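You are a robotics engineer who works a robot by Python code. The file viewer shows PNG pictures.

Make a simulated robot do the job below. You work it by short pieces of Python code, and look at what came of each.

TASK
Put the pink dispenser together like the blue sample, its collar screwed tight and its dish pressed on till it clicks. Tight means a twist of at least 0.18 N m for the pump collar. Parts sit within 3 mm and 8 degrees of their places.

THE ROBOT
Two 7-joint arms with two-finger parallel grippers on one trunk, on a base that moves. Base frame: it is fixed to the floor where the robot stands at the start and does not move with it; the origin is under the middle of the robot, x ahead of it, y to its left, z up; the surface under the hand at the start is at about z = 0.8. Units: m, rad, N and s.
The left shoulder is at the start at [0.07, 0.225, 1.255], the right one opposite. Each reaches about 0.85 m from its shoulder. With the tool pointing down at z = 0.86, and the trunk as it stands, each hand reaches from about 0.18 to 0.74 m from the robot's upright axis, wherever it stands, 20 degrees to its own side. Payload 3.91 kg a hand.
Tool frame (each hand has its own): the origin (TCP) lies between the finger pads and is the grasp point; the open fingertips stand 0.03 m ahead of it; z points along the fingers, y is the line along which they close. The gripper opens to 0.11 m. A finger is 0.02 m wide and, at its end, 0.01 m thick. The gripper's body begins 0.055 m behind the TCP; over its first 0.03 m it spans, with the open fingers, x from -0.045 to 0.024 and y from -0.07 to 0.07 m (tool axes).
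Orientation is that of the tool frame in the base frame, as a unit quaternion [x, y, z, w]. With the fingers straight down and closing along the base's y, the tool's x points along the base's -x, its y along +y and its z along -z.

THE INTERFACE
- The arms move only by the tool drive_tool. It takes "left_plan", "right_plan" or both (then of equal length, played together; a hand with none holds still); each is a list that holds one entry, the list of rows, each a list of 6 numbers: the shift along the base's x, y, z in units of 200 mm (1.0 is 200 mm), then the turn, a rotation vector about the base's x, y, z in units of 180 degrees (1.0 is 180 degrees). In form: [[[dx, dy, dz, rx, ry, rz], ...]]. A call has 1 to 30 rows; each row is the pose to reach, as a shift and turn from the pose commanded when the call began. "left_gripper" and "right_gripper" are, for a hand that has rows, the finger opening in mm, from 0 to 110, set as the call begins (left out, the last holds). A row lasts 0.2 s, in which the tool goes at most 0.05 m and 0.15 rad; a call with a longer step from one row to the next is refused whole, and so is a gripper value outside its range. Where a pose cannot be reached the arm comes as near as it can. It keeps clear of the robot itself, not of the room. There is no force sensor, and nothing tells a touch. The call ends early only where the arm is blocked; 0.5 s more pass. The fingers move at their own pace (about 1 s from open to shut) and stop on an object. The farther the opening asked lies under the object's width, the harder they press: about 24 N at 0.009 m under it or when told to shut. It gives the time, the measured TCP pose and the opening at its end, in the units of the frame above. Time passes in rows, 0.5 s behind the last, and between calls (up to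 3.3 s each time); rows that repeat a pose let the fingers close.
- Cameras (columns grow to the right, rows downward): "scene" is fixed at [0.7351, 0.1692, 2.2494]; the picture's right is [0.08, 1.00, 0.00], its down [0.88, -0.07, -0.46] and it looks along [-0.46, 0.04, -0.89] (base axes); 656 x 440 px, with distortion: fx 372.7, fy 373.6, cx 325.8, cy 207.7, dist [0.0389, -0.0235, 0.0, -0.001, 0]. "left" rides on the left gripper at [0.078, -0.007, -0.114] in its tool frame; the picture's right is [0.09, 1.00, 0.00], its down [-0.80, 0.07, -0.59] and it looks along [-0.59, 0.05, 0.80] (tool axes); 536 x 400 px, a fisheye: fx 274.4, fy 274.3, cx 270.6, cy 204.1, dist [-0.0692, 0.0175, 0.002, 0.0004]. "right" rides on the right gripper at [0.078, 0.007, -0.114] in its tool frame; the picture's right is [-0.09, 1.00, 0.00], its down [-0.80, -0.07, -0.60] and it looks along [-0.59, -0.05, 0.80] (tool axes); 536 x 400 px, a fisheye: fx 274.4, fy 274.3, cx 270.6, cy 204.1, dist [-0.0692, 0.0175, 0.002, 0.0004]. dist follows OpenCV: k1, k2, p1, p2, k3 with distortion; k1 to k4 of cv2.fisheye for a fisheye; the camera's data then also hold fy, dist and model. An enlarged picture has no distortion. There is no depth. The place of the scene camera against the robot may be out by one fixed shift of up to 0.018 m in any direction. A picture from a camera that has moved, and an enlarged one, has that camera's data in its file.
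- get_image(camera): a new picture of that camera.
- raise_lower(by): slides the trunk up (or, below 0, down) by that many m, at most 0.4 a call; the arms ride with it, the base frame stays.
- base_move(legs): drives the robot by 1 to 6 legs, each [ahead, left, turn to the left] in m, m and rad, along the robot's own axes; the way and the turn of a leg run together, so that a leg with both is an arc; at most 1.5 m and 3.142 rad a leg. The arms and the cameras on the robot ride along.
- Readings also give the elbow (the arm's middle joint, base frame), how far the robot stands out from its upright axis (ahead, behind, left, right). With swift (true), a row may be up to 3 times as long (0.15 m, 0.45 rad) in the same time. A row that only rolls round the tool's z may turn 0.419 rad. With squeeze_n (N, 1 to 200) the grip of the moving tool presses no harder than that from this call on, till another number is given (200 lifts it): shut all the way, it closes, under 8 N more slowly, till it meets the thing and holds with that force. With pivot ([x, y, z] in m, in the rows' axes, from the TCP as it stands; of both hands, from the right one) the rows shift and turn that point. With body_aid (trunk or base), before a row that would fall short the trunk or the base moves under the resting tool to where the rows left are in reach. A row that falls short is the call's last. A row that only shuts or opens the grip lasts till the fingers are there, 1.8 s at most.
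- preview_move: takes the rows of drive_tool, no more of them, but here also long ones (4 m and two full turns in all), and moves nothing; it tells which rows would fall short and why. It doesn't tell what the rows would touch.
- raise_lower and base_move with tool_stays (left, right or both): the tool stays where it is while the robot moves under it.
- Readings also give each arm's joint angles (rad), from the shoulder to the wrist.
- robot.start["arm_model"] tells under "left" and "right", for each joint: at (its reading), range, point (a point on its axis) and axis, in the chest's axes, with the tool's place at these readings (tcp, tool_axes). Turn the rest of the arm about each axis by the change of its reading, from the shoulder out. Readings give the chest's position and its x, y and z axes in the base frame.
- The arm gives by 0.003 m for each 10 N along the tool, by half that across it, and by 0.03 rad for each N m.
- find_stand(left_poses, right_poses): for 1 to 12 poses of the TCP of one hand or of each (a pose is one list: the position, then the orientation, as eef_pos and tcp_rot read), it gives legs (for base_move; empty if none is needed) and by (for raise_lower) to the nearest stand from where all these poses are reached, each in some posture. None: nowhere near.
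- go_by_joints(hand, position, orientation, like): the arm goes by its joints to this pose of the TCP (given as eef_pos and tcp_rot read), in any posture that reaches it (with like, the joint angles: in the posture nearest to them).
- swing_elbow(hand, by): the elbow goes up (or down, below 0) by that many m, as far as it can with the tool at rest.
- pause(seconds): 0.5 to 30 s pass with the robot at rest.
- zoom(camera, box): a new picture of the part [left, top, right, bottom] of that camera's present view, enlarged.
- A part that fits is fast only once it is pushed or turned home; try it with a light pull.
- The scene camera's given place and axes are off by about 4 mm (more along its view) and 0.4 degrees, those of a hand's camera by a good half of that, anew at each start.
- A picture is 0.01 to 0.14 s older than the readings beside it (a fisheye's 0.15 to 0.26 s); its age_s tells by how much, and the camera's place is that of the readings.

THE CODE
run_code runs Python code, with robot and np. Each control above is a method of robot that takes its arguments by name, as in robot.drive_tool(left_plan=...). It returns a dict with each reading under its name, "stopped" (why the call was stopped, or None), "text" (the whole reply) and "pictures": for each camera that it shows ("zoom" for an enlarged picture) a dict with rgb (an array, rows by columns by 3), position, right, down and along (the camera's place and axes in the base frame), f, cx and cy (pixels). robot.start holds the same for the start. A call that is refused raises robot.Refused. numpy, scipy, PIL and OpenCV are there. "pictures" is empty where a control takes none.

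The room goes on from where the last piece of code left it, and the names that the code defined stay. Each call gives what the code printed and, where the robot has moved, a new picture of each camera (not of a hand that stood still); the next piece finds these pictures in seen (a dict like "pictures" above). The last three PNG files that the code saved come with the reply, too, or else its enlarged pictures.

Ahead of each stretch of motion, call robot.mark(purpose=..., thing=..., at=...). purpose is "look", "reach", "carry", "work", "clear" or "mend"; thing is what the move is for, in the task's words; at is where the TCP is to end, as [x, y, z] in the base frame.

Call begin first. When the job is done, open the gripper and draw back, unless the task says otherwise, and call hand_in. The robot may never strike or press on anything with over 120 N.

Request:
begin()

```text
The code runs in /workdir/runs/start0.
t: 0.0
left_eef_pos: [0.3742, 0.04, 1.0911]
left_tcp_rot: [-0.001, 1.0, 0.001, 0.0]
left_width: 0.11
left_joint angles: [2.3, 0.361, -1.962, 2.089, -1.133, 0.531, -3.0]
left_elbow: [0.2885, 0.3167, 1.4394]
right_eef_pos: [0.464, -0.348, 1.1416]
right_tcp_rot: [0.0, 1.0, 0.001, -0.001]
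right_width: 0.1098
right_joint angles: [-0.415, 2.365, 0.438, 1.803, -1.258, 0.658, 2.255]
right_elbow: [0.1758, -0.4291, 1.4471]
trunk travel left (down, up): [-0.75, 0.19]
robot x, y, heading: [0.0013, -0.0035, -0.003]
stands out: [0.516, 0.265, 0.381, 0.511]
chest position: [0.0044, -0.0005, 1.2552]
chest axes: [[1.0, 0.0, -0.0037], [0.0, 1.0, 0.0012], [0.0037, -0.0012, 1.0]]
at 0 s; pictures: scene, right, left
```

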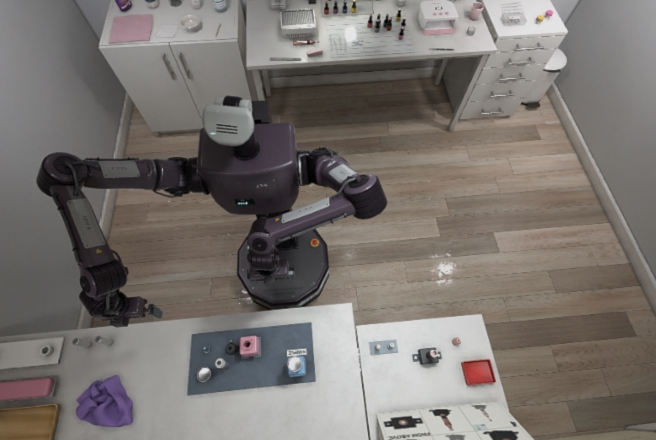

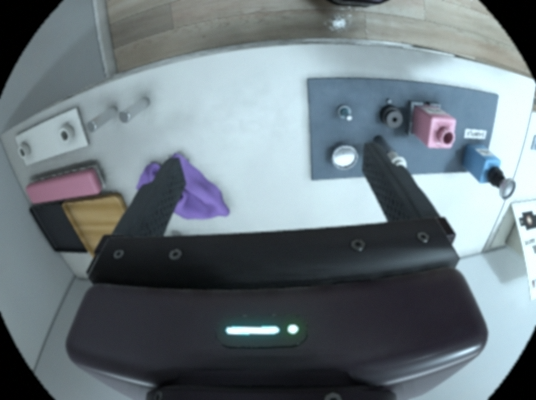

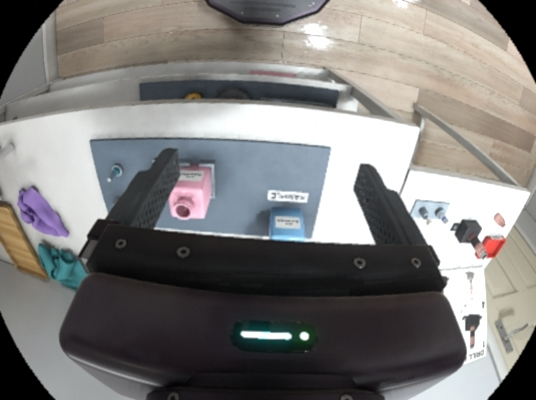

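```python
from PIL import Image
import cv2
def save(p,name): Image.fromarray(p['rgb']).save(name)
print(robot.start.keys())
for k,p in robot.start['pictures'].items(): print(k,{a:b for a,b in p.items() if a!='rgb'})
z1=robot.zoom(camera='scene',box=[180,310,325,405])['pictures']['zoom']
z2=robot.zoom(camera='right',box=[305,70,530,220])['pictures']['zoom']
z3=robot.zoom(camera='left',box=[85,130,335,255])['pictures']['zoom']
print({a:b for a,b in z1.items() if a!='rgb'},z1['rgb'].shape)
print(robot.start['arm_model'])
```

```text
dict_keys(['stopped', 'text', 't', 'left_eef_pos', 'left_tcp_rot', 'left_width', 'left_joint angles', 'left_elbow', 'right_eef_pos', 'right_tcp_rot', 'right_width', 'right_joint angles', 'right_elbow', 'trunk travel left (down, up)', 'robot x, y, heading', 'stands out', 'chest position', 'chest axes', 'pictures', 'arm_model'])
scene {'position': array([0.7351, 0.1692, 2.2494]), 'right': array([0.082 , 0.9966, 0.    ]), 'down': array([ 0.8836, -0.0727, -0.4625]), 'along': array([-0.4609,  0.0379, -0.8866]), 'f': 372.7, 'cx': 325.8, 'cy': 207.7, 'fy': 373.6, 'dist': array([ 0.0389, -0.0235,  0.    , -0.001 ,  0.    ]), 'model': 'radial', 'age_s': 0.013}
right {'position': array([ 0.3851, -0.3419,  1.2558]), 'right': array([0.0886, 0.996 , 0.0013]), 'down': array([ 0.8011, -0.072 ,  0.5942]), 'along': array([ 0.592 , -0.0516, -0.8043]), 'f': 274.4, 'cx': 270.6, 'cy': 204.1, 'fy': 274.3, 'dist': array([-0.0692,  0.0175,  0.002 ,  0.0004]), 'model': 'fisheye', 'age_s': 0.195}
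left {'position': array([0.2961, 0.0341, 1.2041]), 'right': array([-8.750e-02,  9.961e-01, -8.000e-04]), 'down': array([0.8012, 0.0709, 0.5942]), 'along': array([ 0.5919,  0.0513, -0.8043]), 'f': 274.4, 'cx': 270.6, 'cy': 204.1, 'fy': 274.3, 'dist': array([-0.0692,  0.0175,  0.002 ,  0.0004]), 'model': 'fisheye', 'age_s': 0.165}
{'position': array([0.7351, 0.1692, 2.2494]), 'right': array([0.082 , 0.9966, 0.    ]), 'down': array([ 0.8836, -0.0727, -0.4625]), 'along': array([-0.4609,  0.0379, -0.8866]), 'f': 1699.5, 'cx': 659.0, 'cy': -453.7, 'age_s': 0.013} (444, 656, 3)
{'left': {'at': [2.30052, 0.36198, -1.96158, 2.08898, -1.1322, 0.53128, -3.00109], 'range': [[-1.15192, 2.96706], [-0.40143, 2.56563], [-2.56563, 2.56563], [0.03491, 2.51327], [-1.46608, 1.46608], [-2.00713, 2.00713], [-3.00197, 3.00197]], 'point': [[0.0654, 0.1565, 0.0003], [0.0654, 0.2265, 0.0002], [0.1279, 0.2584, 0.0565], [0.2838, 0.3156, 0.1866], [0.3261, 0.0491, 0.0929], [0.3641, 0.0437, 0.0285], [0.3645, 0.0436, -0.0265]], 'axis': [[0.0, -1.0, 0.0012], [-0.6693, 0.0009, 0.743], [-0.6948, -0.3549, -0.6255], [0.5186, 0.3554, -0.7777], [-0.8504, 0.1201, -0.5123], [0.14, 0.9902, -0.0003], [-0.0065, 0.0012, 1.0]], 'slides': [False, False, False, False, False, False, False], 'tcp': [0.3654, 0.0434, -0.1615], 'tool_axes': [[-1.0, -0.0001, -0.0065], [0.0, 1.0, -0.0012], [0.0065, -0.0012, -1.0]]}, 'right': {'at': [-0.41486, 2.36475, 0.43773, 1.80362, -1.25786, 0.65869, 2.25531], 'range': [[-1.15192, 2.96706], [-0.40143, 2.56563], [-2.56563, 2.56563], [0.03491, 2.51327], [-1.46608, 1.46608], [-2.00713, 2.00713], [-3.00197, 3.00197]], 'point': [[0.0654, -0.1535, 0.0006], [0.0654, -0.2235, 0.0007], [0.0911, -0.2865, 0.0596], [0.1699, -0.4275, 0.1953], [0.4243, -0.31, 0.1396], [0.4537, -0.3456, 0.0805], [0.454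, -0.3457, 0.0255]], 'axis': [[0.0, -1.0, 0.0012], [-0.9166, 0.0005, 0.3997], [0.2851, -0.7002, 0.6545], [-0.1347, 0.6468, 0.7507], [0.4963, -0.6117, 0.6161], [0.7746, 0.6325, 0.004], [0.0063, -0.0014, -1.0]], 'slides': [False, False, False, False, False, False, False], 'tcp': [0.4549, -0.3459, -0.1095], 'tool_axes': [[-1.0, -0.0002, -0.0063], [-0.0002, 1.0, -0.0014], [0.0063, -0.0014, -1.0]]}}
at 0 s; pictures: 002_zoom.png, 003_zoom.png, 004_zoom.png
```

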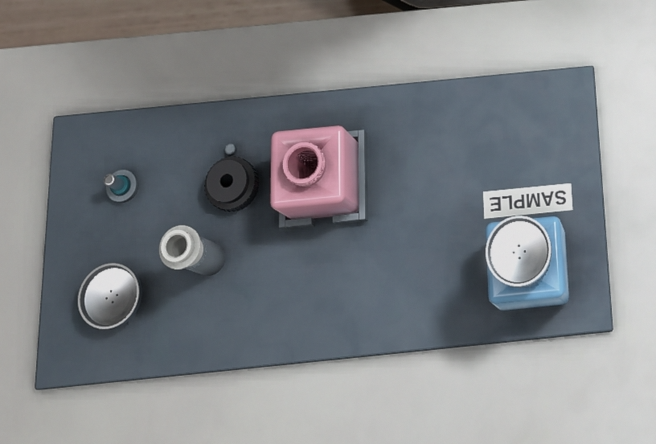

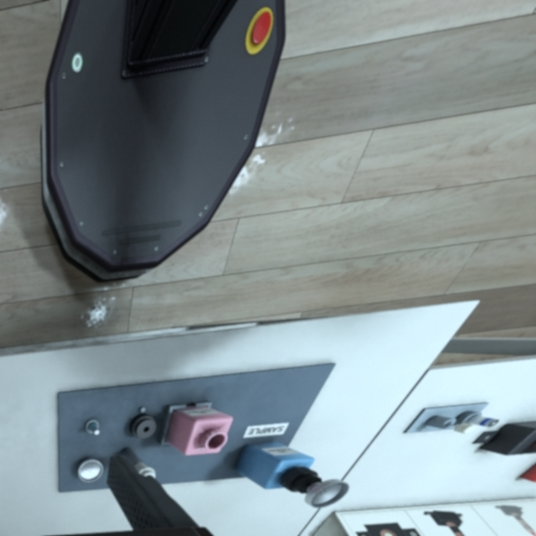

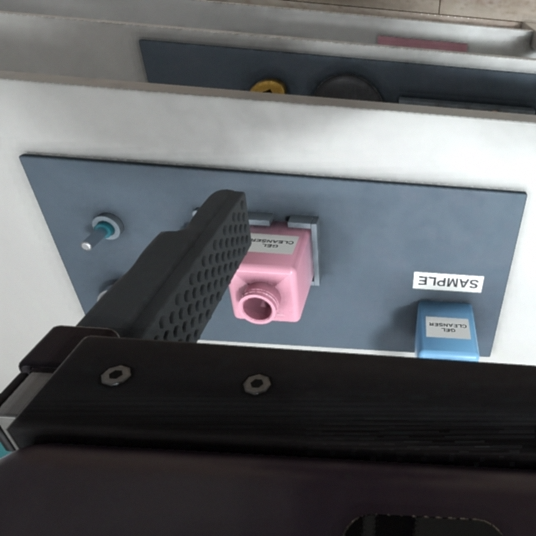

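```python
Z={}
def zoom(cam,box,name=None):
    p=robot.zoom(camera=cam,box=box)['pictures']['zoom']
    if name: Z[name]=p
    return p
a=zoom('scene',[192,336,244,388],'s1')
b=zoom('scene',[220,325,272,377],'s2')
c=zoom('right',[328,92,388,178],'r1')
d=zoom('right',[372,92,462,182],'r2')
e=zoom('right',[455,125,525,205],'r3')
f=zoom('left',[100,145,150,195],'l1')
def montage(ps,name,h=600):
    ims=[cv2.resize(p['rgb'],(int(p['rgb'].shape[1]*h/p['rgb'].shape[0]),h),interpolation=cv2.INTER_CUBIC) for p in ps]
    Image.fromarray(np.hstack(ims)).save(name)
montage([a,b],'m1.png');montage([c,d],'m2.png');montage([e,f],'m3.png')
```

```text
at 0 s; pictures: m1.png, m2.png, m3.png
```

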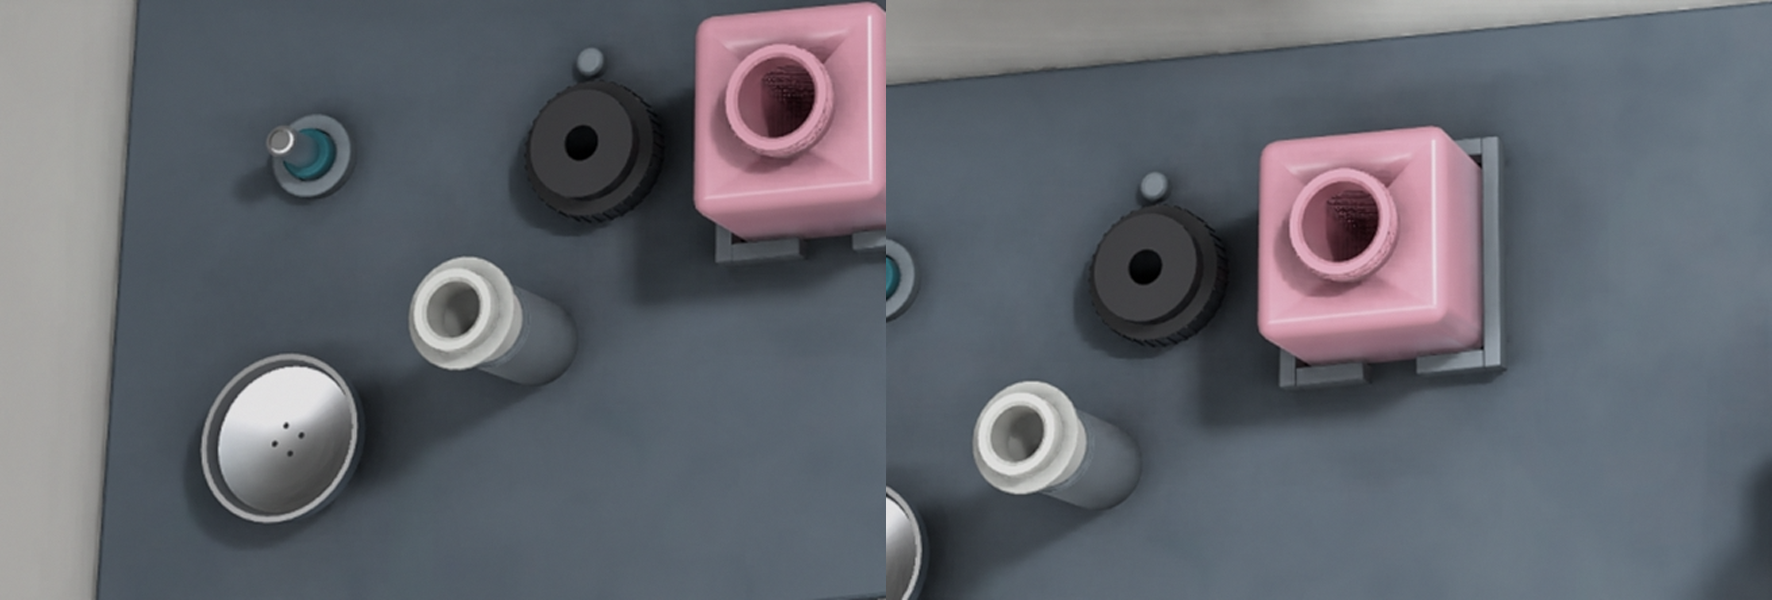

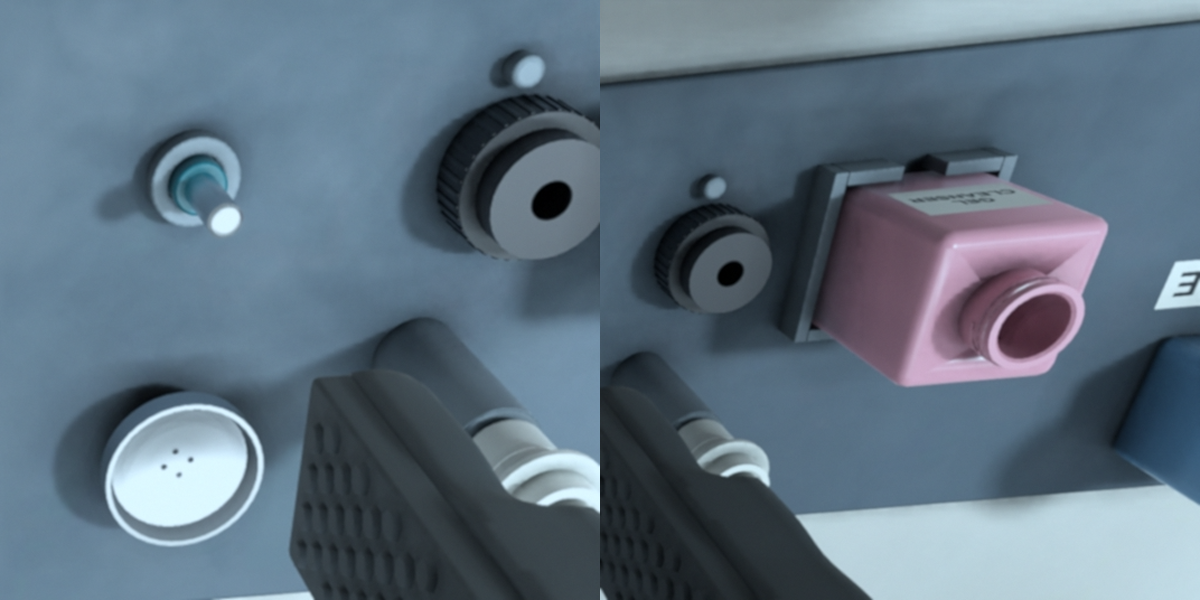

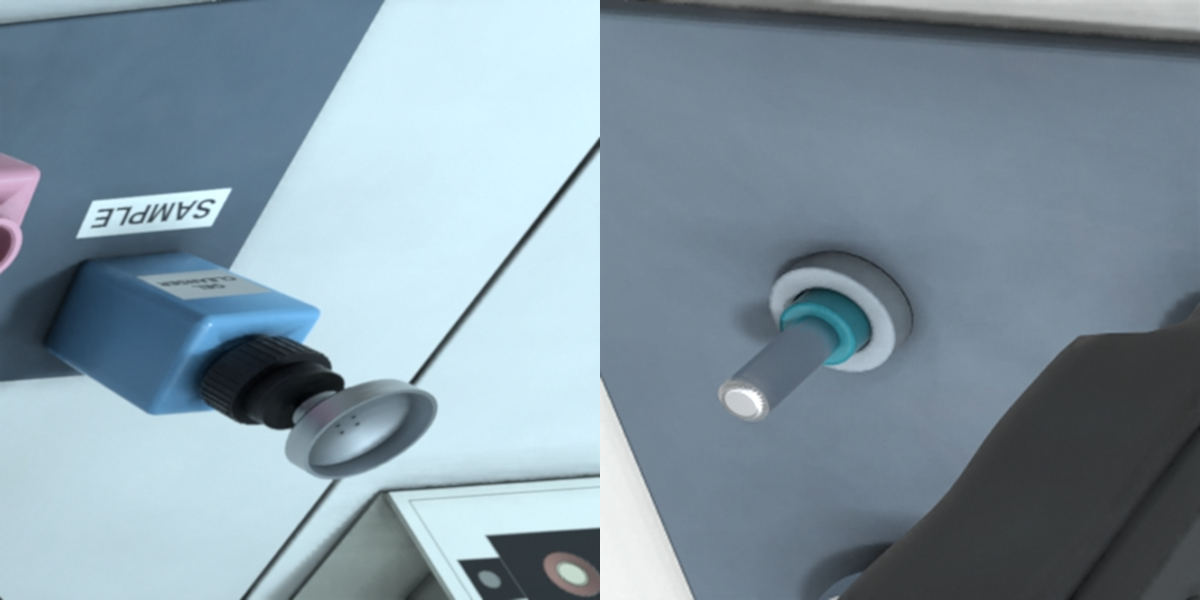

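```python
a=zoom('right',[376,94,410,130],'r4')
b=zoom('right',[484,160,522,202],'r5')
c=zoom('scene',[280,343,315,384],'s3')
d=zoom('left',[160,158,222,225],'l2')
e=zoom('left',[135,75,345,115],'l3')
montage([a,b],'m1.png',800);montage([c,d],'m2.png',800);save(e,'m3.png')
for k,p in Z.items(): print(k,p['rgb'].shape,p['f'],p['cx'],p['cy'],p['position'],p['along'])
```

```text
s1 (444, 656, 3) 3220.1 1250.2 -1096.1 [0.7351 0.1692 2.2494] [-0.4609  0.0379 -0.8866]
s2 (444, 656, 3) 3220.1 1011.6 -1004.2 [0.7351 0.1692 2.2494] [-0.4609  0.0379 -0.8866]
r1 (536, 536, 3) 1407.6 -235.1 672.6 [ 0.3851 -0.3419  1.2558] [ 0.592  -0.0516 -0.8043]
r2 (536, 536, 3) 934.3 -366.7 572.1 [ 0.3851 -0.3419  1.2558] [ 0.592  -0.0516 -0.8043]
r3 (536, 536, 3) 729.2 -604.5 443.4 [ 0.3851 -0.3419  1.2558] [ 0.592  -0.0516 -0.8043]
l1 (536, 536, 3) 1903.5 1444.7 552.5 [0.2961 0.0341 1.2041] [ 0.5919  0.0513 -0.8043]
r4 (536, 536, 3) 1999.5 -770.1 1051.3 [ 0.3851 -0.3419  1.2558] [ 0.592  -0.0516 -0.8043]
r5 (536, 536, 3) 1295.1 -1354.5 440.4 [ 0.3851 -0.3419  1.2558] [ 0.592  -0.0516 -0.8043]
s3 (444, 656, 3) 4103.8 636.9 -1478.1 [0.7351 0.1692 2.2494] [-0.4609  0.0379 -0.8866]
l2 (536, 536, 3) 1999.5 884.5 368.5 [0.2961 0.0341 1.2041] [ 0.5919  0.0513 -0.8043]
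l3 (536, 536, 3) 580.8 356.5 536.7 [0.2961 0.0341 1.2041] [ 0.5919  0.0513 -0.8043]
at 0 s; pictures: m1.png, m2.png, m3.png
```

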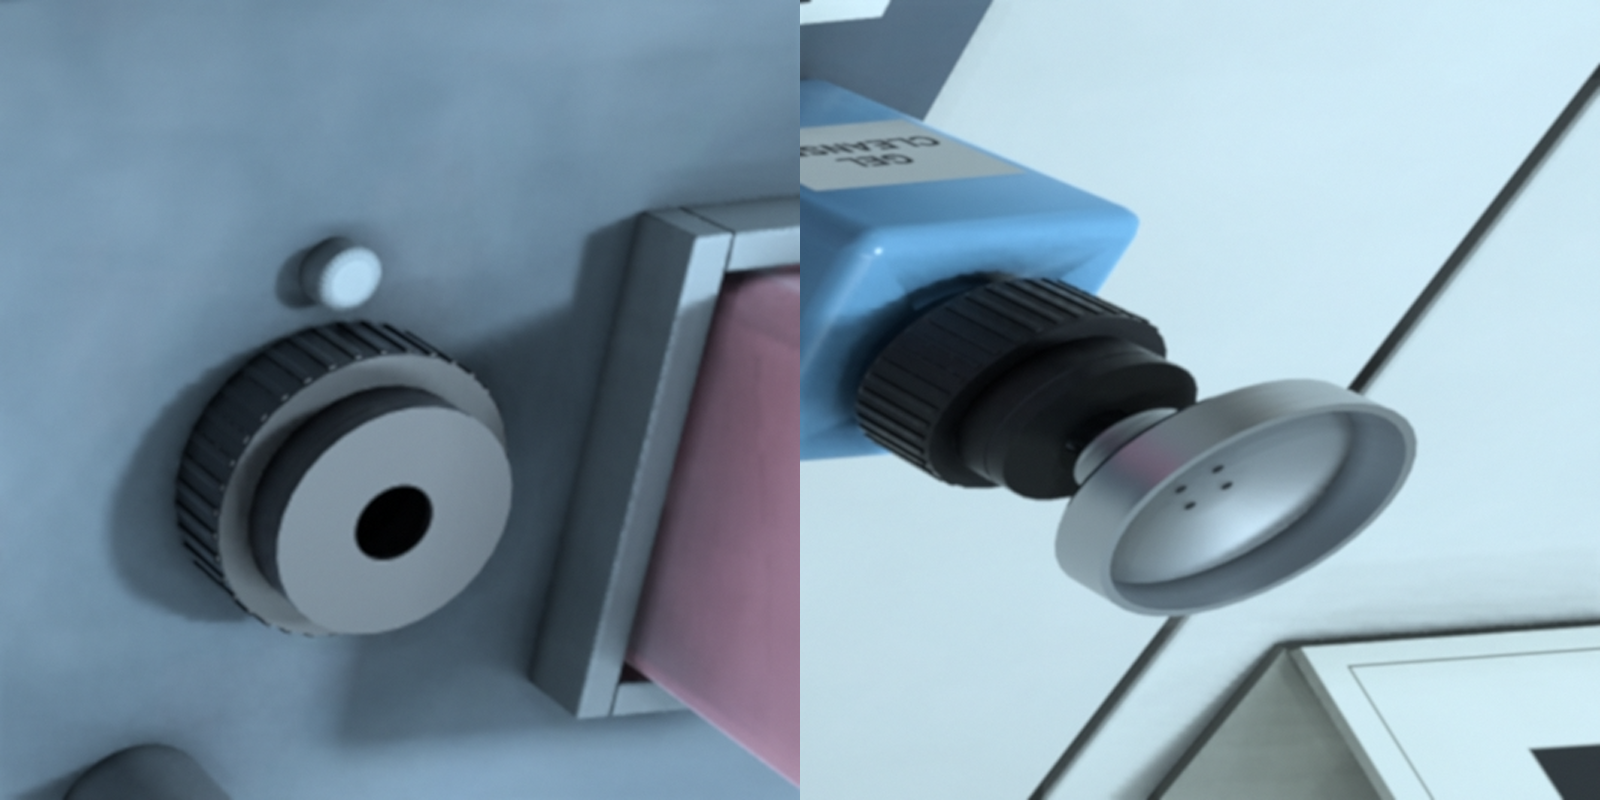

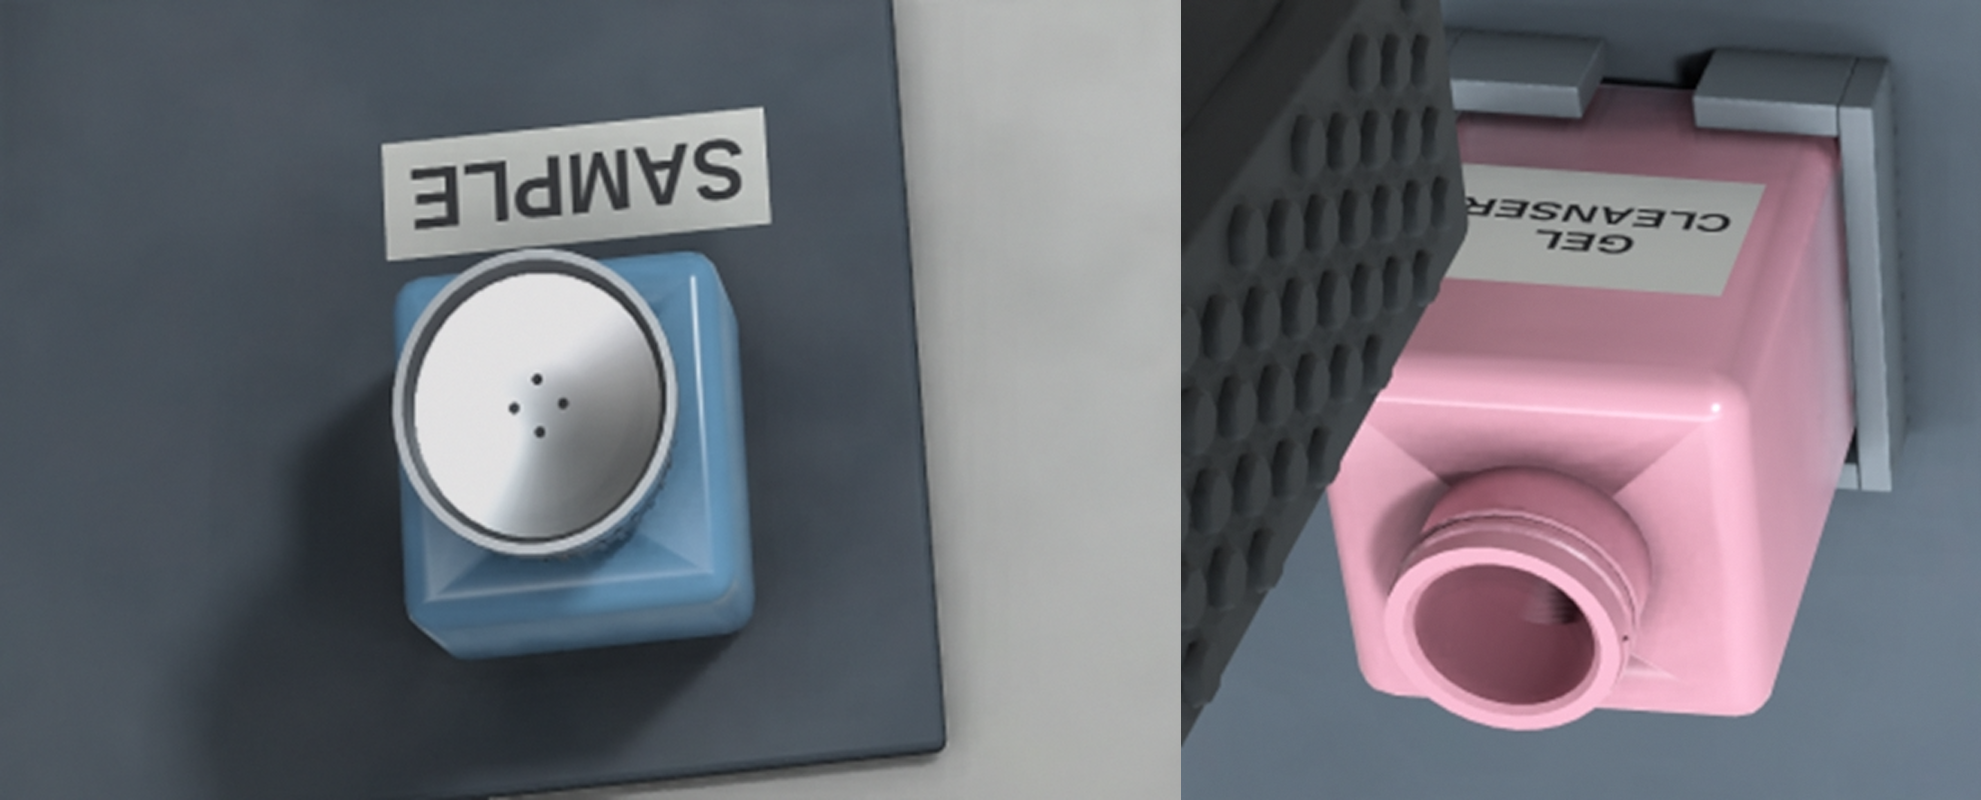

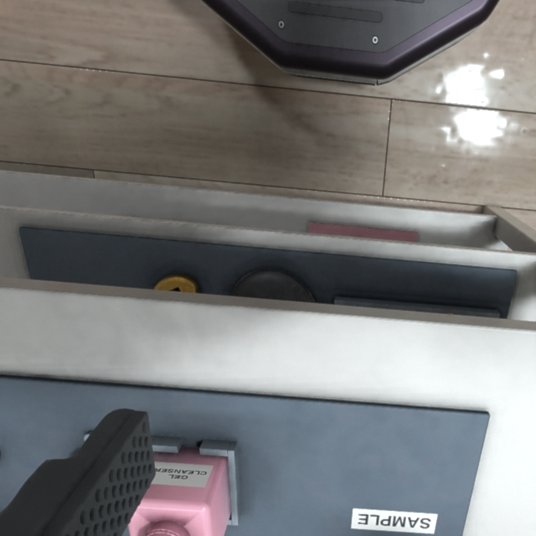

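```python
from scipy.optimize import least_squares
from scipy.spatial.transform import Rotation as Rot
from scipy.ndimage import map_coordinates, gaussian_filter
np.set_printoptions(precision=4,suppress=True,linewidth=150)
def axes(p):
    M=np.array([p['right'],p['down'],p['along']],float)
    U,_,V=np.linalg.svd(M); return U@V
def proj(p,X):
    X=np.atleast_2d(X); c=(X-p['position'])@axes(p).T
    x=c[:,0]/c[:,2]; y=c[:,1]/c[:,2]
    m=p.get('model')
    if m=='fisheye':
        r=np.hypot(x,y); th=np.arctan2(np.hypot(c[:,0],c[:,1]),c[:,2]); k=p['dist']
        td=th*(1+k[0]*th**2+k[1]*th**4+k[2]*th**6+k[3]*th**8); s=td/np.maximum(r,1e-9); x=x*s;y=y*s
    elif m=='radial':
        k1,k2,p1,p2,k3=p['dist']; r2=x*x+y*y; s=1+k1*r2+k2*r2*r2+k3*r2**3
        x,y=x*s+2*p1*x*y+p2*(r2+2*x*x), y*s+p1*(r2+2*y*y)+2*p2*x*y
    return np.c_[p['f']*x+p['cx'],p.get('fy',p['f'])*y+p['cy']]
def ray(p,uv):
    x=(uv[0]-p['cx'])/p['f']; y=(uv[1]-p['cy'])/p.get('fy',p['f'])
    m=p.get('model')
    if m=='fisheye':
        x,y=cv2.fisheye.undistortPoints(np.array([[[x,y]]],float),np.eye(3),np.array(p['dist'],float))[0,0]
    elif m=='radial':
        x,y=cv2.undistortPoints(np.array([[[x,y]]],float),np.eye(3),np.array(p['dist'],float))[0,0]
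    d=np.array([x,y,1.])@axes(p); return np.array(p['position'],float),d/np.linalg.norm(d)
def onz(p,uv,z):
    o,d=ray(p,uv); return o+d*(z-o[2])/d[2]
def tri(obs):
    A=np.zeros((3,3));b=np.zeros(3);R=[ray(p,uv) for p,uv in obs]
    for o,d in R:
        M=np.eye(3)-np.outer(d,d);A+=M;b+=M@o
    X=np.linalg.solve(A,b)
    return X,np.array([np.linalg.norm(np.cross(X-o,d)) for o,d in R])*1000
A=np.array
k6=600/536;k8=800/536;ks=600/444
print('stem RL',tri([(Z['r1'],A([226,219])/k6),(Z['l1'],A([143,401])/k6)]))
print('mouth RL',tri([(Z['r2'],A([434,324])/k6),(Z['l2'],A([324,638])/k8)]))
Xs=tri([(Z['r1'],A([226,219])/k6),(Z['l1'],A([143,401])/k6)])[0]
Xm=tri([(Z['r2'],A([434,324])/k6),(Z['l2'],A([324,638])/k8)])[0]
print('scene stem',onz(Z['s1'],A([281,140])/ks,Xs[2])-Xs,'mouth',onz(Z['s2'],A([456,220])/ks,Xm[2])-Xm)
Z['zr']=z2;Z['zl']=z3;Z['zs']=z1
print('mat c1',tri([(z2,(58,392)),(z3,(20,156))]), 'c2',tri([(z2,(335,363)),(z3,(526,193))]))
print('nest',tri([(Z['r2'],A([417,155])/k6),(Z['l2'],A([694,107])/k8)]))
```

```text
stem RL (array([ 0.5263, -0.2282,  0.8526]), array([1.6151, 1.6151]))
mouth RL (array([ 0.534 , -0.0698,  0.9117]), array([1.4527, 1.4527]))
scene stem [ 0.     -0.0138 -0.    ] mouth [ 0.0008 -0.0111  0.    ]
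mat c1 (array([ 0.4682, -0.2876,  0.8094]), array([2.4145, 2.4145])) c2 (array([0.4627, 0.1433, 0.8156]), array([0.7719, 0.7719]))
nest (array([ 0.5011, -0.0368,  0.8292]), array([1.2906, 1.2906]))
at 0 s; pictures: none, as the robot has not moved
```

```python
a=zoom('scene',[0,325,130,400]);b=zoom('scene',[360,325,500,400]);c=zoom('right',[70,85,160,150]);d=zoom('scene',[208,351,232,373],'s4');e=zoom('scene',[193,363,217,385],'s5');f=zoom('right',[330,142,362,172],'r6')
montage([a,b],'m1.png');montage([d,c],'m2.png');montage([e,f],'m3.png',800)
```

```text
at 0 s; pictures: m1.png, m2.png, m3.png
```

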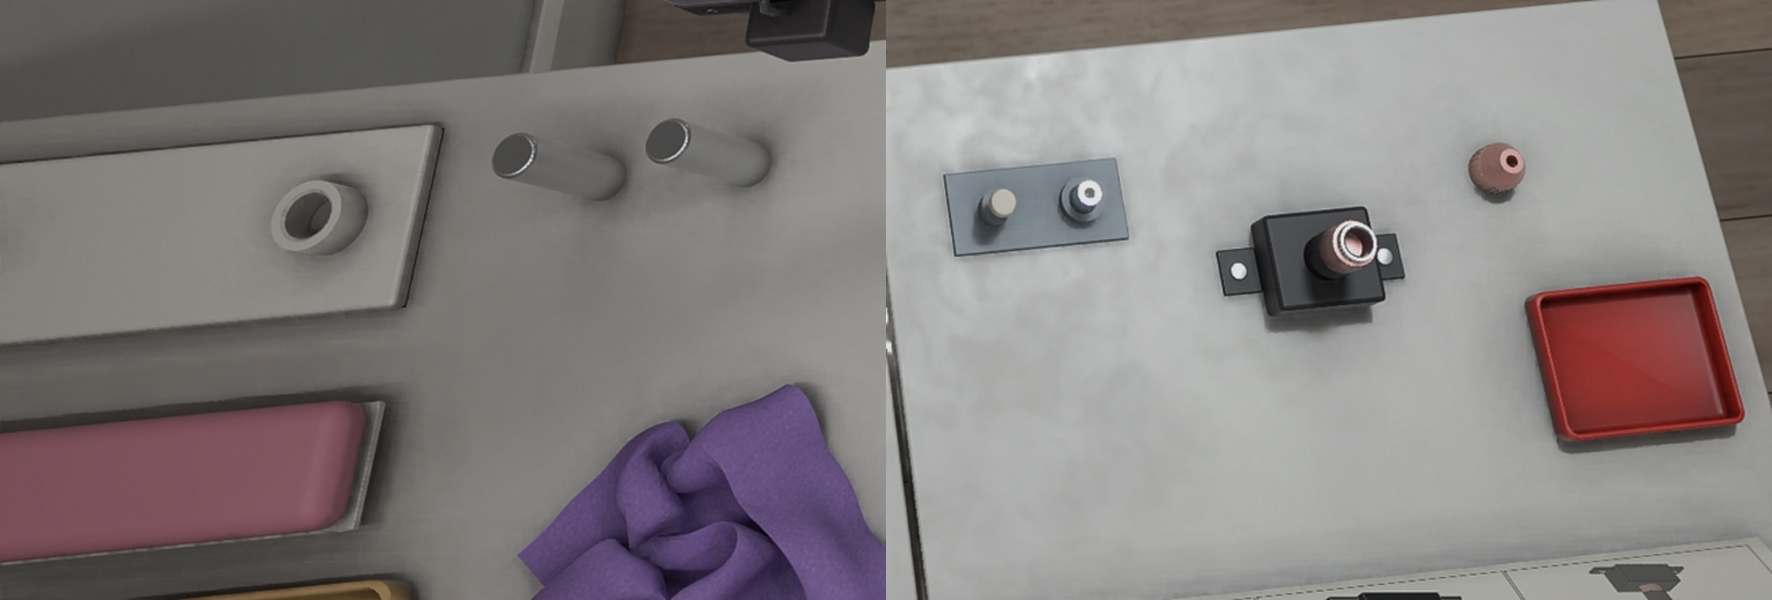

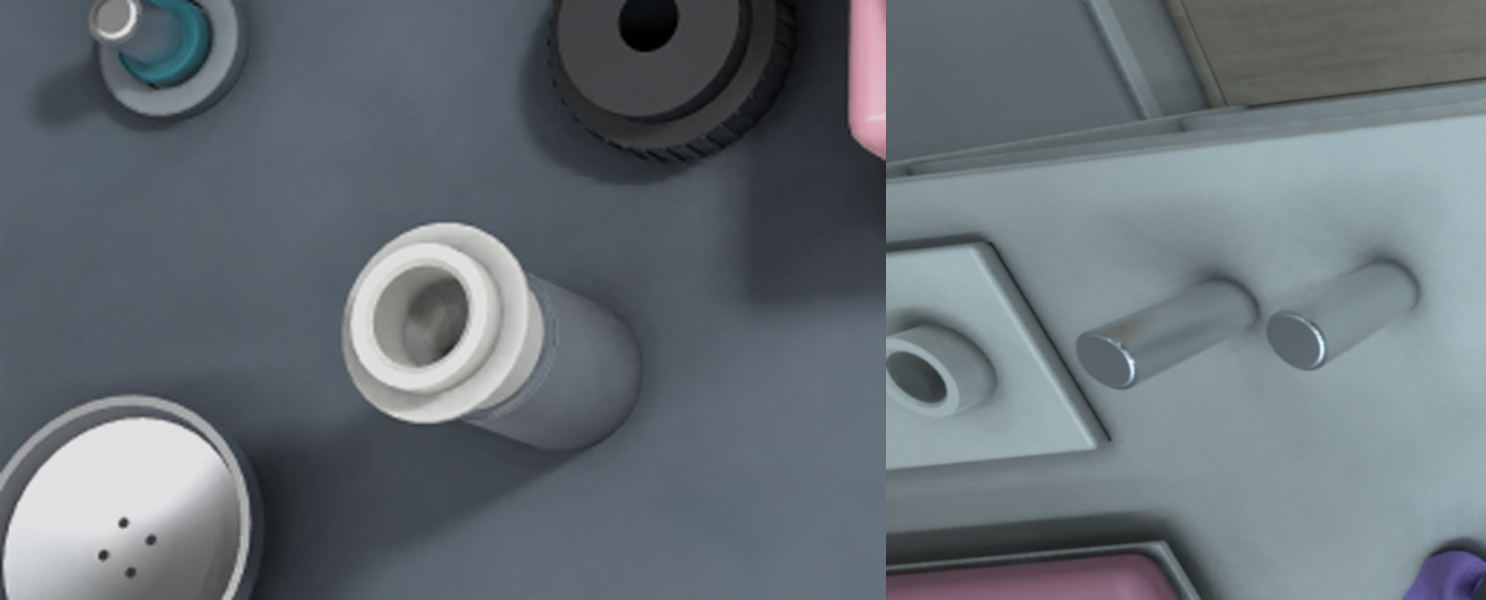

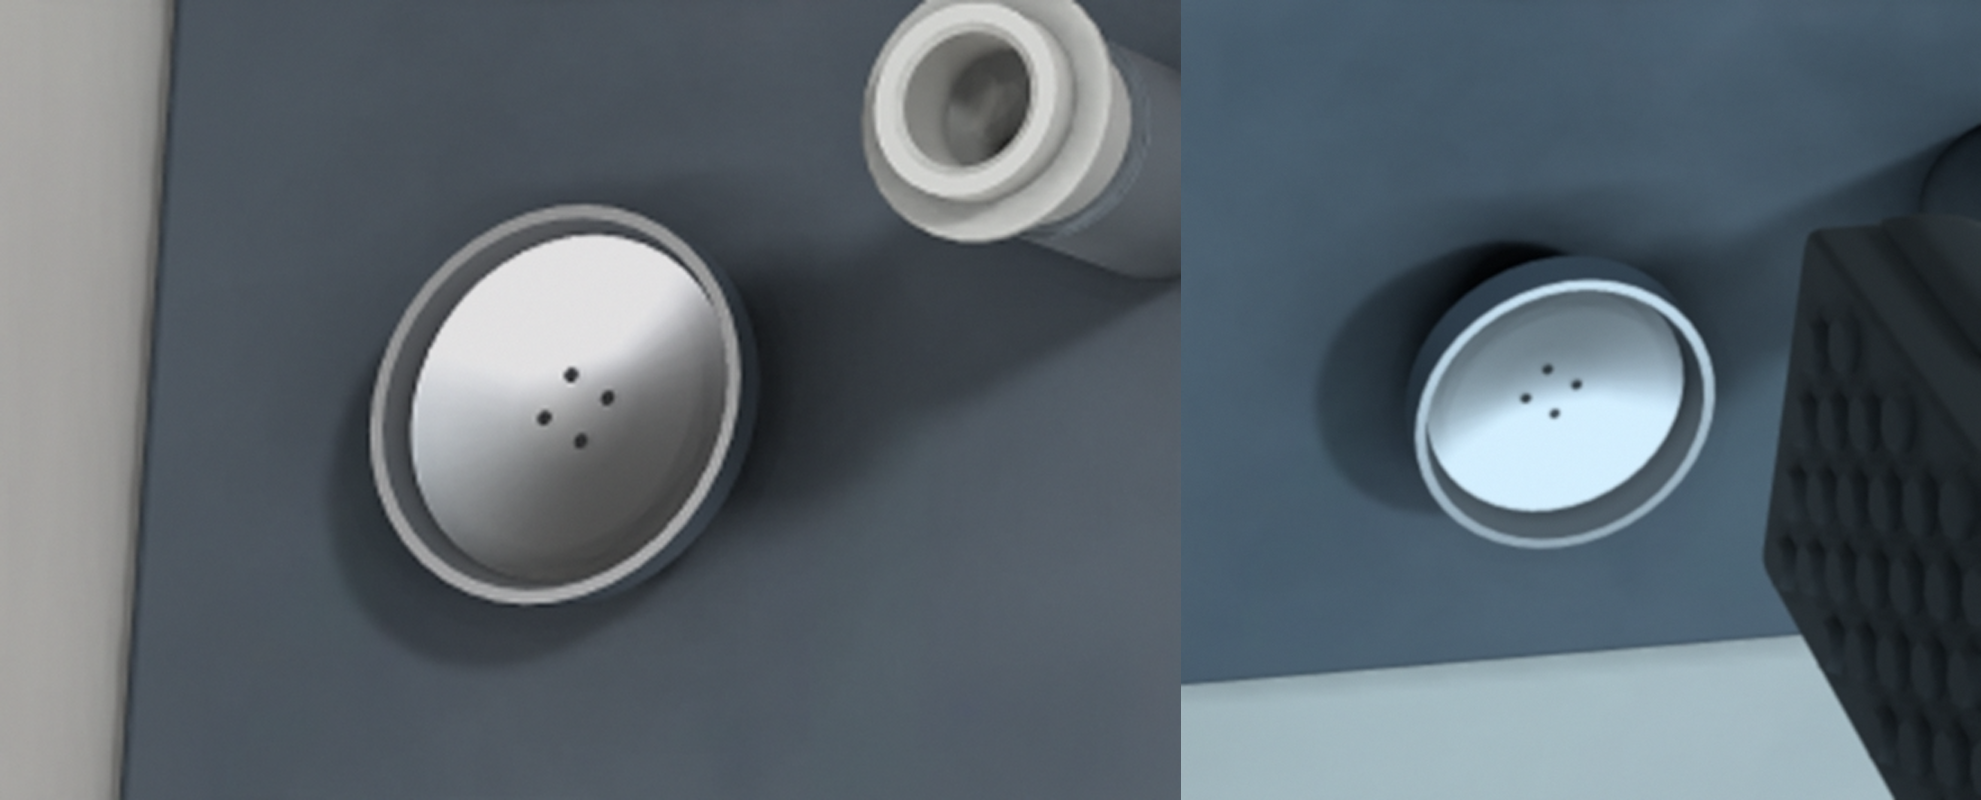

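```python
# camera corrections (in camera axes): rot vec, shift
CAL={'scene':np.zeros(6),'left':np.zeros(6),'right':np.zeros(6)}
for k,p in Z.items(): p['cam']={'s':'scene','r':'right','l':'left'}[k[0] if k[0]!='z' else k[1]]
def zoom(cam,box,name=None):
    p=robot.zoom(camera=cam,box=[int(round(v)) for v in box])['pictures']['zoom']; p['cam']=cam
    if name: Z[name]=p
    return p
def cor(p,cal=None):
    c=(cal or CAL)[p['cam']]; M=axes(p)
    M2=Rot.from_rotvec(c[:3]).as_matrix().T@M
    q=dict(p); q['position']=np.array(p['position'])+c[3:]@M; q['right'],q['down'],q['along']=M2
    return q
PT={'stem':[('r1',A([226,219])/k6),('l1',A([143,401])/k6),('s1',A([281,140])/ks)],
'mouth':[('r2',A([434,324])/k6),('l2',A([324,638])/k8),('s2',A([456,220])/ks)],
'c1':[('zr',(58,392)),('zl',(20,156)),('zs',(53.5,116))],
'c2':[('zr',(335,363)),('zl',(526,193)),('zs',(594,66))],
'c3':[('zr',(59,492)),('zs',(35,389))],
'c4':[('zl',(491,357)),('zs',(613,331))],
'nest':[('r2',A([417,155])/k6),('l2',A([694,107])/k8),('s2',A([611,137])/ks)],
'nest2':[('r2',A([207,341])/k6),('s2',A([395,368])/ks)],
'lab1':[('r3',A([232,187])/k6),('zl',(485,276)),('s3',A([765,107])/(800/444))],
'lab2':[('r3',A([93,201])/k6),('zl',(415,271)),('s3',A([381,144])/(800/444))],
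'lab3':[('r3',A([76,239])/k6),('zl',(413,289)),('s3',A([387,261])/(800/444))],
'chole':[('r4',A([394,522])/k8),('s2',A([259,267])/ks)],
'peg':[('r4',A([350,277])/k8),('s2',A([268,184])/ks)],
'dish':[('r6',A([370,391.5])/k8),('s5',A([576,408])/(800/444))],
'sdish':[('r5',A([403,487])/k8),('s3',A([539,405])/(800/444))],
}
names=list(PT)
def res(v):
    cal={'scene':v[:6],'left':v[6:12],'right':v[12:18]}; r=[]
    C={k:cor(Z[k],cal) for k in Z}
    for i,n in enumerate(names):
        X=v[18+3*i:21+3*i]
        for k,uv in PT[n]: r+=list((proj(C[k],X)[0]-(A(uv)-0.5*0))/1.2)
    r+=list(v[:3]/0.005)+list(v[3:6]/0.012)
    for j in (6,12): r+=list(v[j:j+3]/0.003)+list(v[j+3:j+6]/0.002)
    return np.array(r)
v0=np.r_[np.zeros(18),np.concatenate([tri([(Z[k],uv) for k,uv in PT[n]])[0] for n in names])]
s=least_squares(res,v0,loss='soft_l1',x_scale=0.001)
CAL={'scene':s.x[:6],'left':s.x[6:12],'right':s.x[12:18]};print(CAL)
P={n:s.x[18+3*i:21+3*i] for i,n in enumerate(names)}
for n in names: print(n,P[n],[np.round(proj(cor(Z[k]),P[n])[0]-uv,1) for k,uv in PT[n]])
```

```text
{'scene': array([-0.0002,  0.006 , -0.0022,  0.0004,  0.0027,  0.0078]), 'left': array([ 0.0006, -0.0008,  0.0011,  0.0003, -0.001 , -0.0015]), 'right': array([-0.001 , -0.0013, -0.0011, -0.0001,  0.0012,  0.0013])}
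stem [ 0.527  -0.2296  0.8514] [array([-0.3,  0.2]), array([0. , 0.1]), array([ 0.3, -0.5])]
mouth [ 0.5355 -0.0705  0.91  ] [array([0.3, 1.3]), array([ 0.2, -0.5]), array([-0.6, -0.1])]
c1 [ 0.4687 -0.2892  0.8083] [array([0.1, 0.4]), array([-0.7, -0.4]), array([0.8, 0.5])]
c2 [0.4649 0.1471 0.8089] [array([-0.4, -0.1]), array([1.6, 0.1]), array([-0.8,  0.1])]
c3 [ 0.6667 -0.2876  0.8085] [array([-0.2,  0.1]), array([ 0.1, -0. ])]
c4 [0.6632 0.1494 0.8109] [array([-0.1,  0. ]), array([ 0., -0.])]
nest [ 0.5024 -0.0373  0.8265] [array([-0.4, -0.1]), array([-0.3,  0.2]), array([ 1. , -0.4])]
nest2 [ 0.5658 -0.1019  0.8344] [array([ 0.8, -1.5]), array([-0.7,  1.3])]
lab1 [0.554  0.1238 0.8123] [array([-0.3,  0.4]), array([0.1, 0.2]), array([ 0.1, -0.4])]
lab2 [0.5547 0.0539 0.8125] [array([-0.3, -0.1]), array([-0.4,  0.8]), array([ 0.2, -0.2])]
lab3 [0.5749 0.0542 0.8129] [array([ 0.4, -0.4]), array([ 0.2, -0.3]), array([-0.2,  0.3])]
chole [ 0.5336 -0.1422  0.8397] [array([-0.1,  0.2]), array([ 0.2, -0.4])]
peg [ 0.5065 -0.1452  0.8182] [array([ 0. , -0.1]), array([-0.1,  0.1])]
dish [ 0.6085 -0.2297  0.8248] [array([ 0.1, -0.1]), array([-0.1,  0.1])]
sdish [0.6137 0.089  0.9484] [array([ 0.1, -0.1]), array([-0.1,  0.1])]
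at 0 s; pictures: none, as the robot has not moved
```

```python
def basis(n):
    n=A(n,float);n=n/np.linalg.norm(n); a=A([1.,0,0])-n*n[0]
    if np.linalg.norm(a)<0.2: a=A([0,1.,0])-n*n[1]
    a/=np.linalg.norm(a); return a,np.cross(n,a),n
def circ(c,r,n=(0,0,1),ph=None):
    a,b,_=basis(n); ph=np.linspace(0,2*np.pi,120) if ph is None else A(ph)
    return A(c)+r*(np.outer(np.cos(ph),a)+np.outer(np.sin(ph),b))
def overlay(p,curves,S=1.5,pts=None,raw=False,gain=1):
    q=p if raw else cor(p)
    im=p['rgb']
    if gain!=1: im=(255*(im/255.)**(1/gain)).astype(np.uint8)
    im=cv2.resize(im,None,fx=S,fy=S,interpolation=cv2.INTER_CUBIC).copy()
    cols=[(255,0,0),(0,255,0),(255,255,0),(0,255,255),(255,0,255),(255,128,0)]
    for i,X in enumerate(curves):
        uv=(proj(q,X)+0.5)*S-0.5
        for u,v in uv[::2] if len(uv)>60 else uv:
            if abs(u)<1e4 and abs(v)<1e4: cv2.circle(im,(int(round(u*16)),int(round(v*16))),16,cols[i%6],-1,cv2.LINE_AA,4)
    if pts is not None:
        for u,v in (A(pts)+0.5)*S-0.5: cv2.circle(im,(int(round(u*16)),int(round(v*16))),16,(255,255,255),-1,cv2.LINE_AA,4)
    return {'rgb':im}
def edges(p,c,r,n=(0,0,1),arc=(0,360),w=4,N=72,sig=1.0,sign=0):
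    q=cor(p); ph=np.radians(np.linspace(arc[0],arc[1],N,endpoint=False))
    uv=proj(q,circ(c,r,n,ph)); t=proj(q,circ(c,r,n,ph+1e-3))-uv; t/=np.linalg.norm(t,axis=1)[:,None]
    nn=np.c_[t[:,1],-t[:,0]]; cc=proj(q,c)[0]; nn*=np.sign(((uv-cc)*nn).sum(1))[:,None]
    im=gaussian_filter(p['rgb'].astype(float),(sig,sig,0)); ss=np.arange(-w-1,w+1.01,0.25); out=[]
    H,W=im.shape[:2]
    for u,m,tt in zip(uv,nn,t):
        if not(w+2<u[0]<W-w-2 and w+2<u[1]<H-w-2): continue
        pr=0
        for o in (-1.5,0,1.5):
            L=u+o*tt+ss[:,None]*m
            pr=pr+np.stack([map_coordinates(im[...,k],[L[:,1],L[:,0]],order=1,mode='nearest') for k in range(3)],1)/3
        d=pr[4:]-pr[:-4]; s2=ss[2:-2]
        g=np.linalg.norm(d,axis=1) if sign==0 else sign*d.sum(1)/1.7
        i=np.argmax(g)
        if i<2 or i>len(g)-3 or g[i]<2: continue
        j=slice(max(0,i-4),i+5); ww=np.maximum(g[j]-0.6*g[i],0); out.append(u+m*(ww@s2[j])/ww.sum())
    return A(out).reshape(-1,2)
def cres(q,pts,c,r,n=(0,0,1)):
    ph=np.linspace(0,2*np.pi,241); uv=proj(q,circ(c,r,n,ph))
    mid=(uv[1:]+uv[:-1])/2; t=uv[1:]-uv[:-1]; t/=np.linalg.norm(t,axis=1)[:,None]
    i=np.argmin(((pts[:,None]-mid[None])**2).sum(2),1); d=pts-mid[i]
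    return d[:,0]*t[i,1]-d[:,1]*t[i,0]
def nv(a): return A([a[0],a[1],np.sqrt(max(1e-6,1-a[0]**2-a[1]**2))])
def fitc(obs,c,r,n=(0,0,1),free='xyzr'):
    # obs: list of (pic,pts)
    n=A(n,float)/np.linalg.norm(n)
    v0=np.r_[c,r,n[:2]]; m=A([k in free for k in 'xyzrnn']); Q=[(cor(p),A(e,float)) for p,e in obs]
    def f(x):
        v=v0.copy();v[m]=x
        return np.concatenate([cres(q,e,v[:3],v[3],nv(v[4:])) for q,e in Q])
    s=least_squares(f,v0[m],loss='soft_l1',f_scale=0.5,x_scale=A([.001]*4+[.03]*2)[m]); v=v0.copy();v[m]=s.x
    return v[:3],v[3],nv(v[4:]),np.median(abs(s.fun))
def show(ims,name,h=None):
    h=h or max(i['rgb'].shape[0] for i in ims); montage(ims,name,h)
k8s=800/444
# dish rim (outer)
dobs=[(Z['s5'],A([(370,430),(582,204),(741,375),(527,604),(420,283),(690,250),(680,525),(415,548)])/k8s),(Z['r6'],A([(234,436),(408,279),(534,390),(360,548),(290,325),(500,315),(478,497),(265,513)])/k8)]
dish=fitc(dobs,[0.608,-0.23,0.832],0.025,free='xyzrn');print('dish',dish)
sobs=[(Z['s3'],A([(392,405),(534,249),(678,398),(538,556),(435,293),(636,291),(636,511),(433,513)])/k8s),(Z['r5'],A([(311,588),(617,440),(560,394),(380,614),(540,555),(400,452)])/k8)]
sd=fitc(sobs,[0.6137,0.089,0.955],0.025,free='xyzr');print('sdish',sd)
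pobs=[(Z['s4'],A([(342,330),(442,222),(529,315),(430,423),(375,250),(508,250),(503,388),(365,395)])/ks),(Z['r2'],A([(170,465),(140,439),(160,448),(115,446)])/k6)]
pf=fitc(pobs,[0.59,-0.17,0.89],0.017,free='xyzr');print('flange',pf)
mobs=[(Z['s2'],A([(403,222),(457,167),(508,220),(455,274)])/ks),(Z['l2'],A([(204,620),(318,548),(442,655),(345,730)])/k8),(Z['r2'],A([(386,343),(448,280),(484,306),(418,368)])/k6)]
mo=fitc(mobs,P['mouth'],0.017);print('mouth',mo)
cobs=[(Z['r4'],A([(277,540),(420,406),(512,490),(365,633),(330,445),(465,590)])/k8),(Z['s2'],A([(206,268),(262,213),(314,266),(258,321)])/ks)]
co=fitc(cobs,P['chole'],0.015);print('collar top',co)
show([overlay(Z['s5'],[circ(*dish[:3]),circ(*pf[:3])]),overlay(Z['r6'],[circ(*dish[:3])])],'m1.png',800)
show([overlay(Z['r2'],[circ(*pf[:3]),circ(*mo[:3]),circ(*co[:3])]),overlay(Z['r5'],[circ(*sd[:3])])],'m2.png',800)
```

```text
dish (array([ 0.6084, -0.2299,  0.834 ]), np.float64(0.022863018045974154), array([-0.0004,  0.0138,  0.9999]), np.float64(0.6790175233918332))
sdish (array([0.6137, 0.089 , 0.9575]), np.float64(0.023028060958004578), array([0., 0., 1.]), np.float64(0.8192333327455267))
flange (array([ 0.5864, -0.1596,  0.9066]), np.float64(0.01492146260360836), array([0., 0., 1.]), np.float64(0.6879377398254926))
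mouth (array([ 0.5357, -0.0706,  0.9103]), np.float64(0.014707382781912132), array([0., 0., 1.]), np.float64(0.3565498844521879))
collar top (array([ 0.5337, -0.1422,  0.8395]), np.float64(0.015557852375397427), array([0., 0., 1.]), np.float64(0.4207632853828476))
at 0 s; pictures: m1.png, m2.png
```

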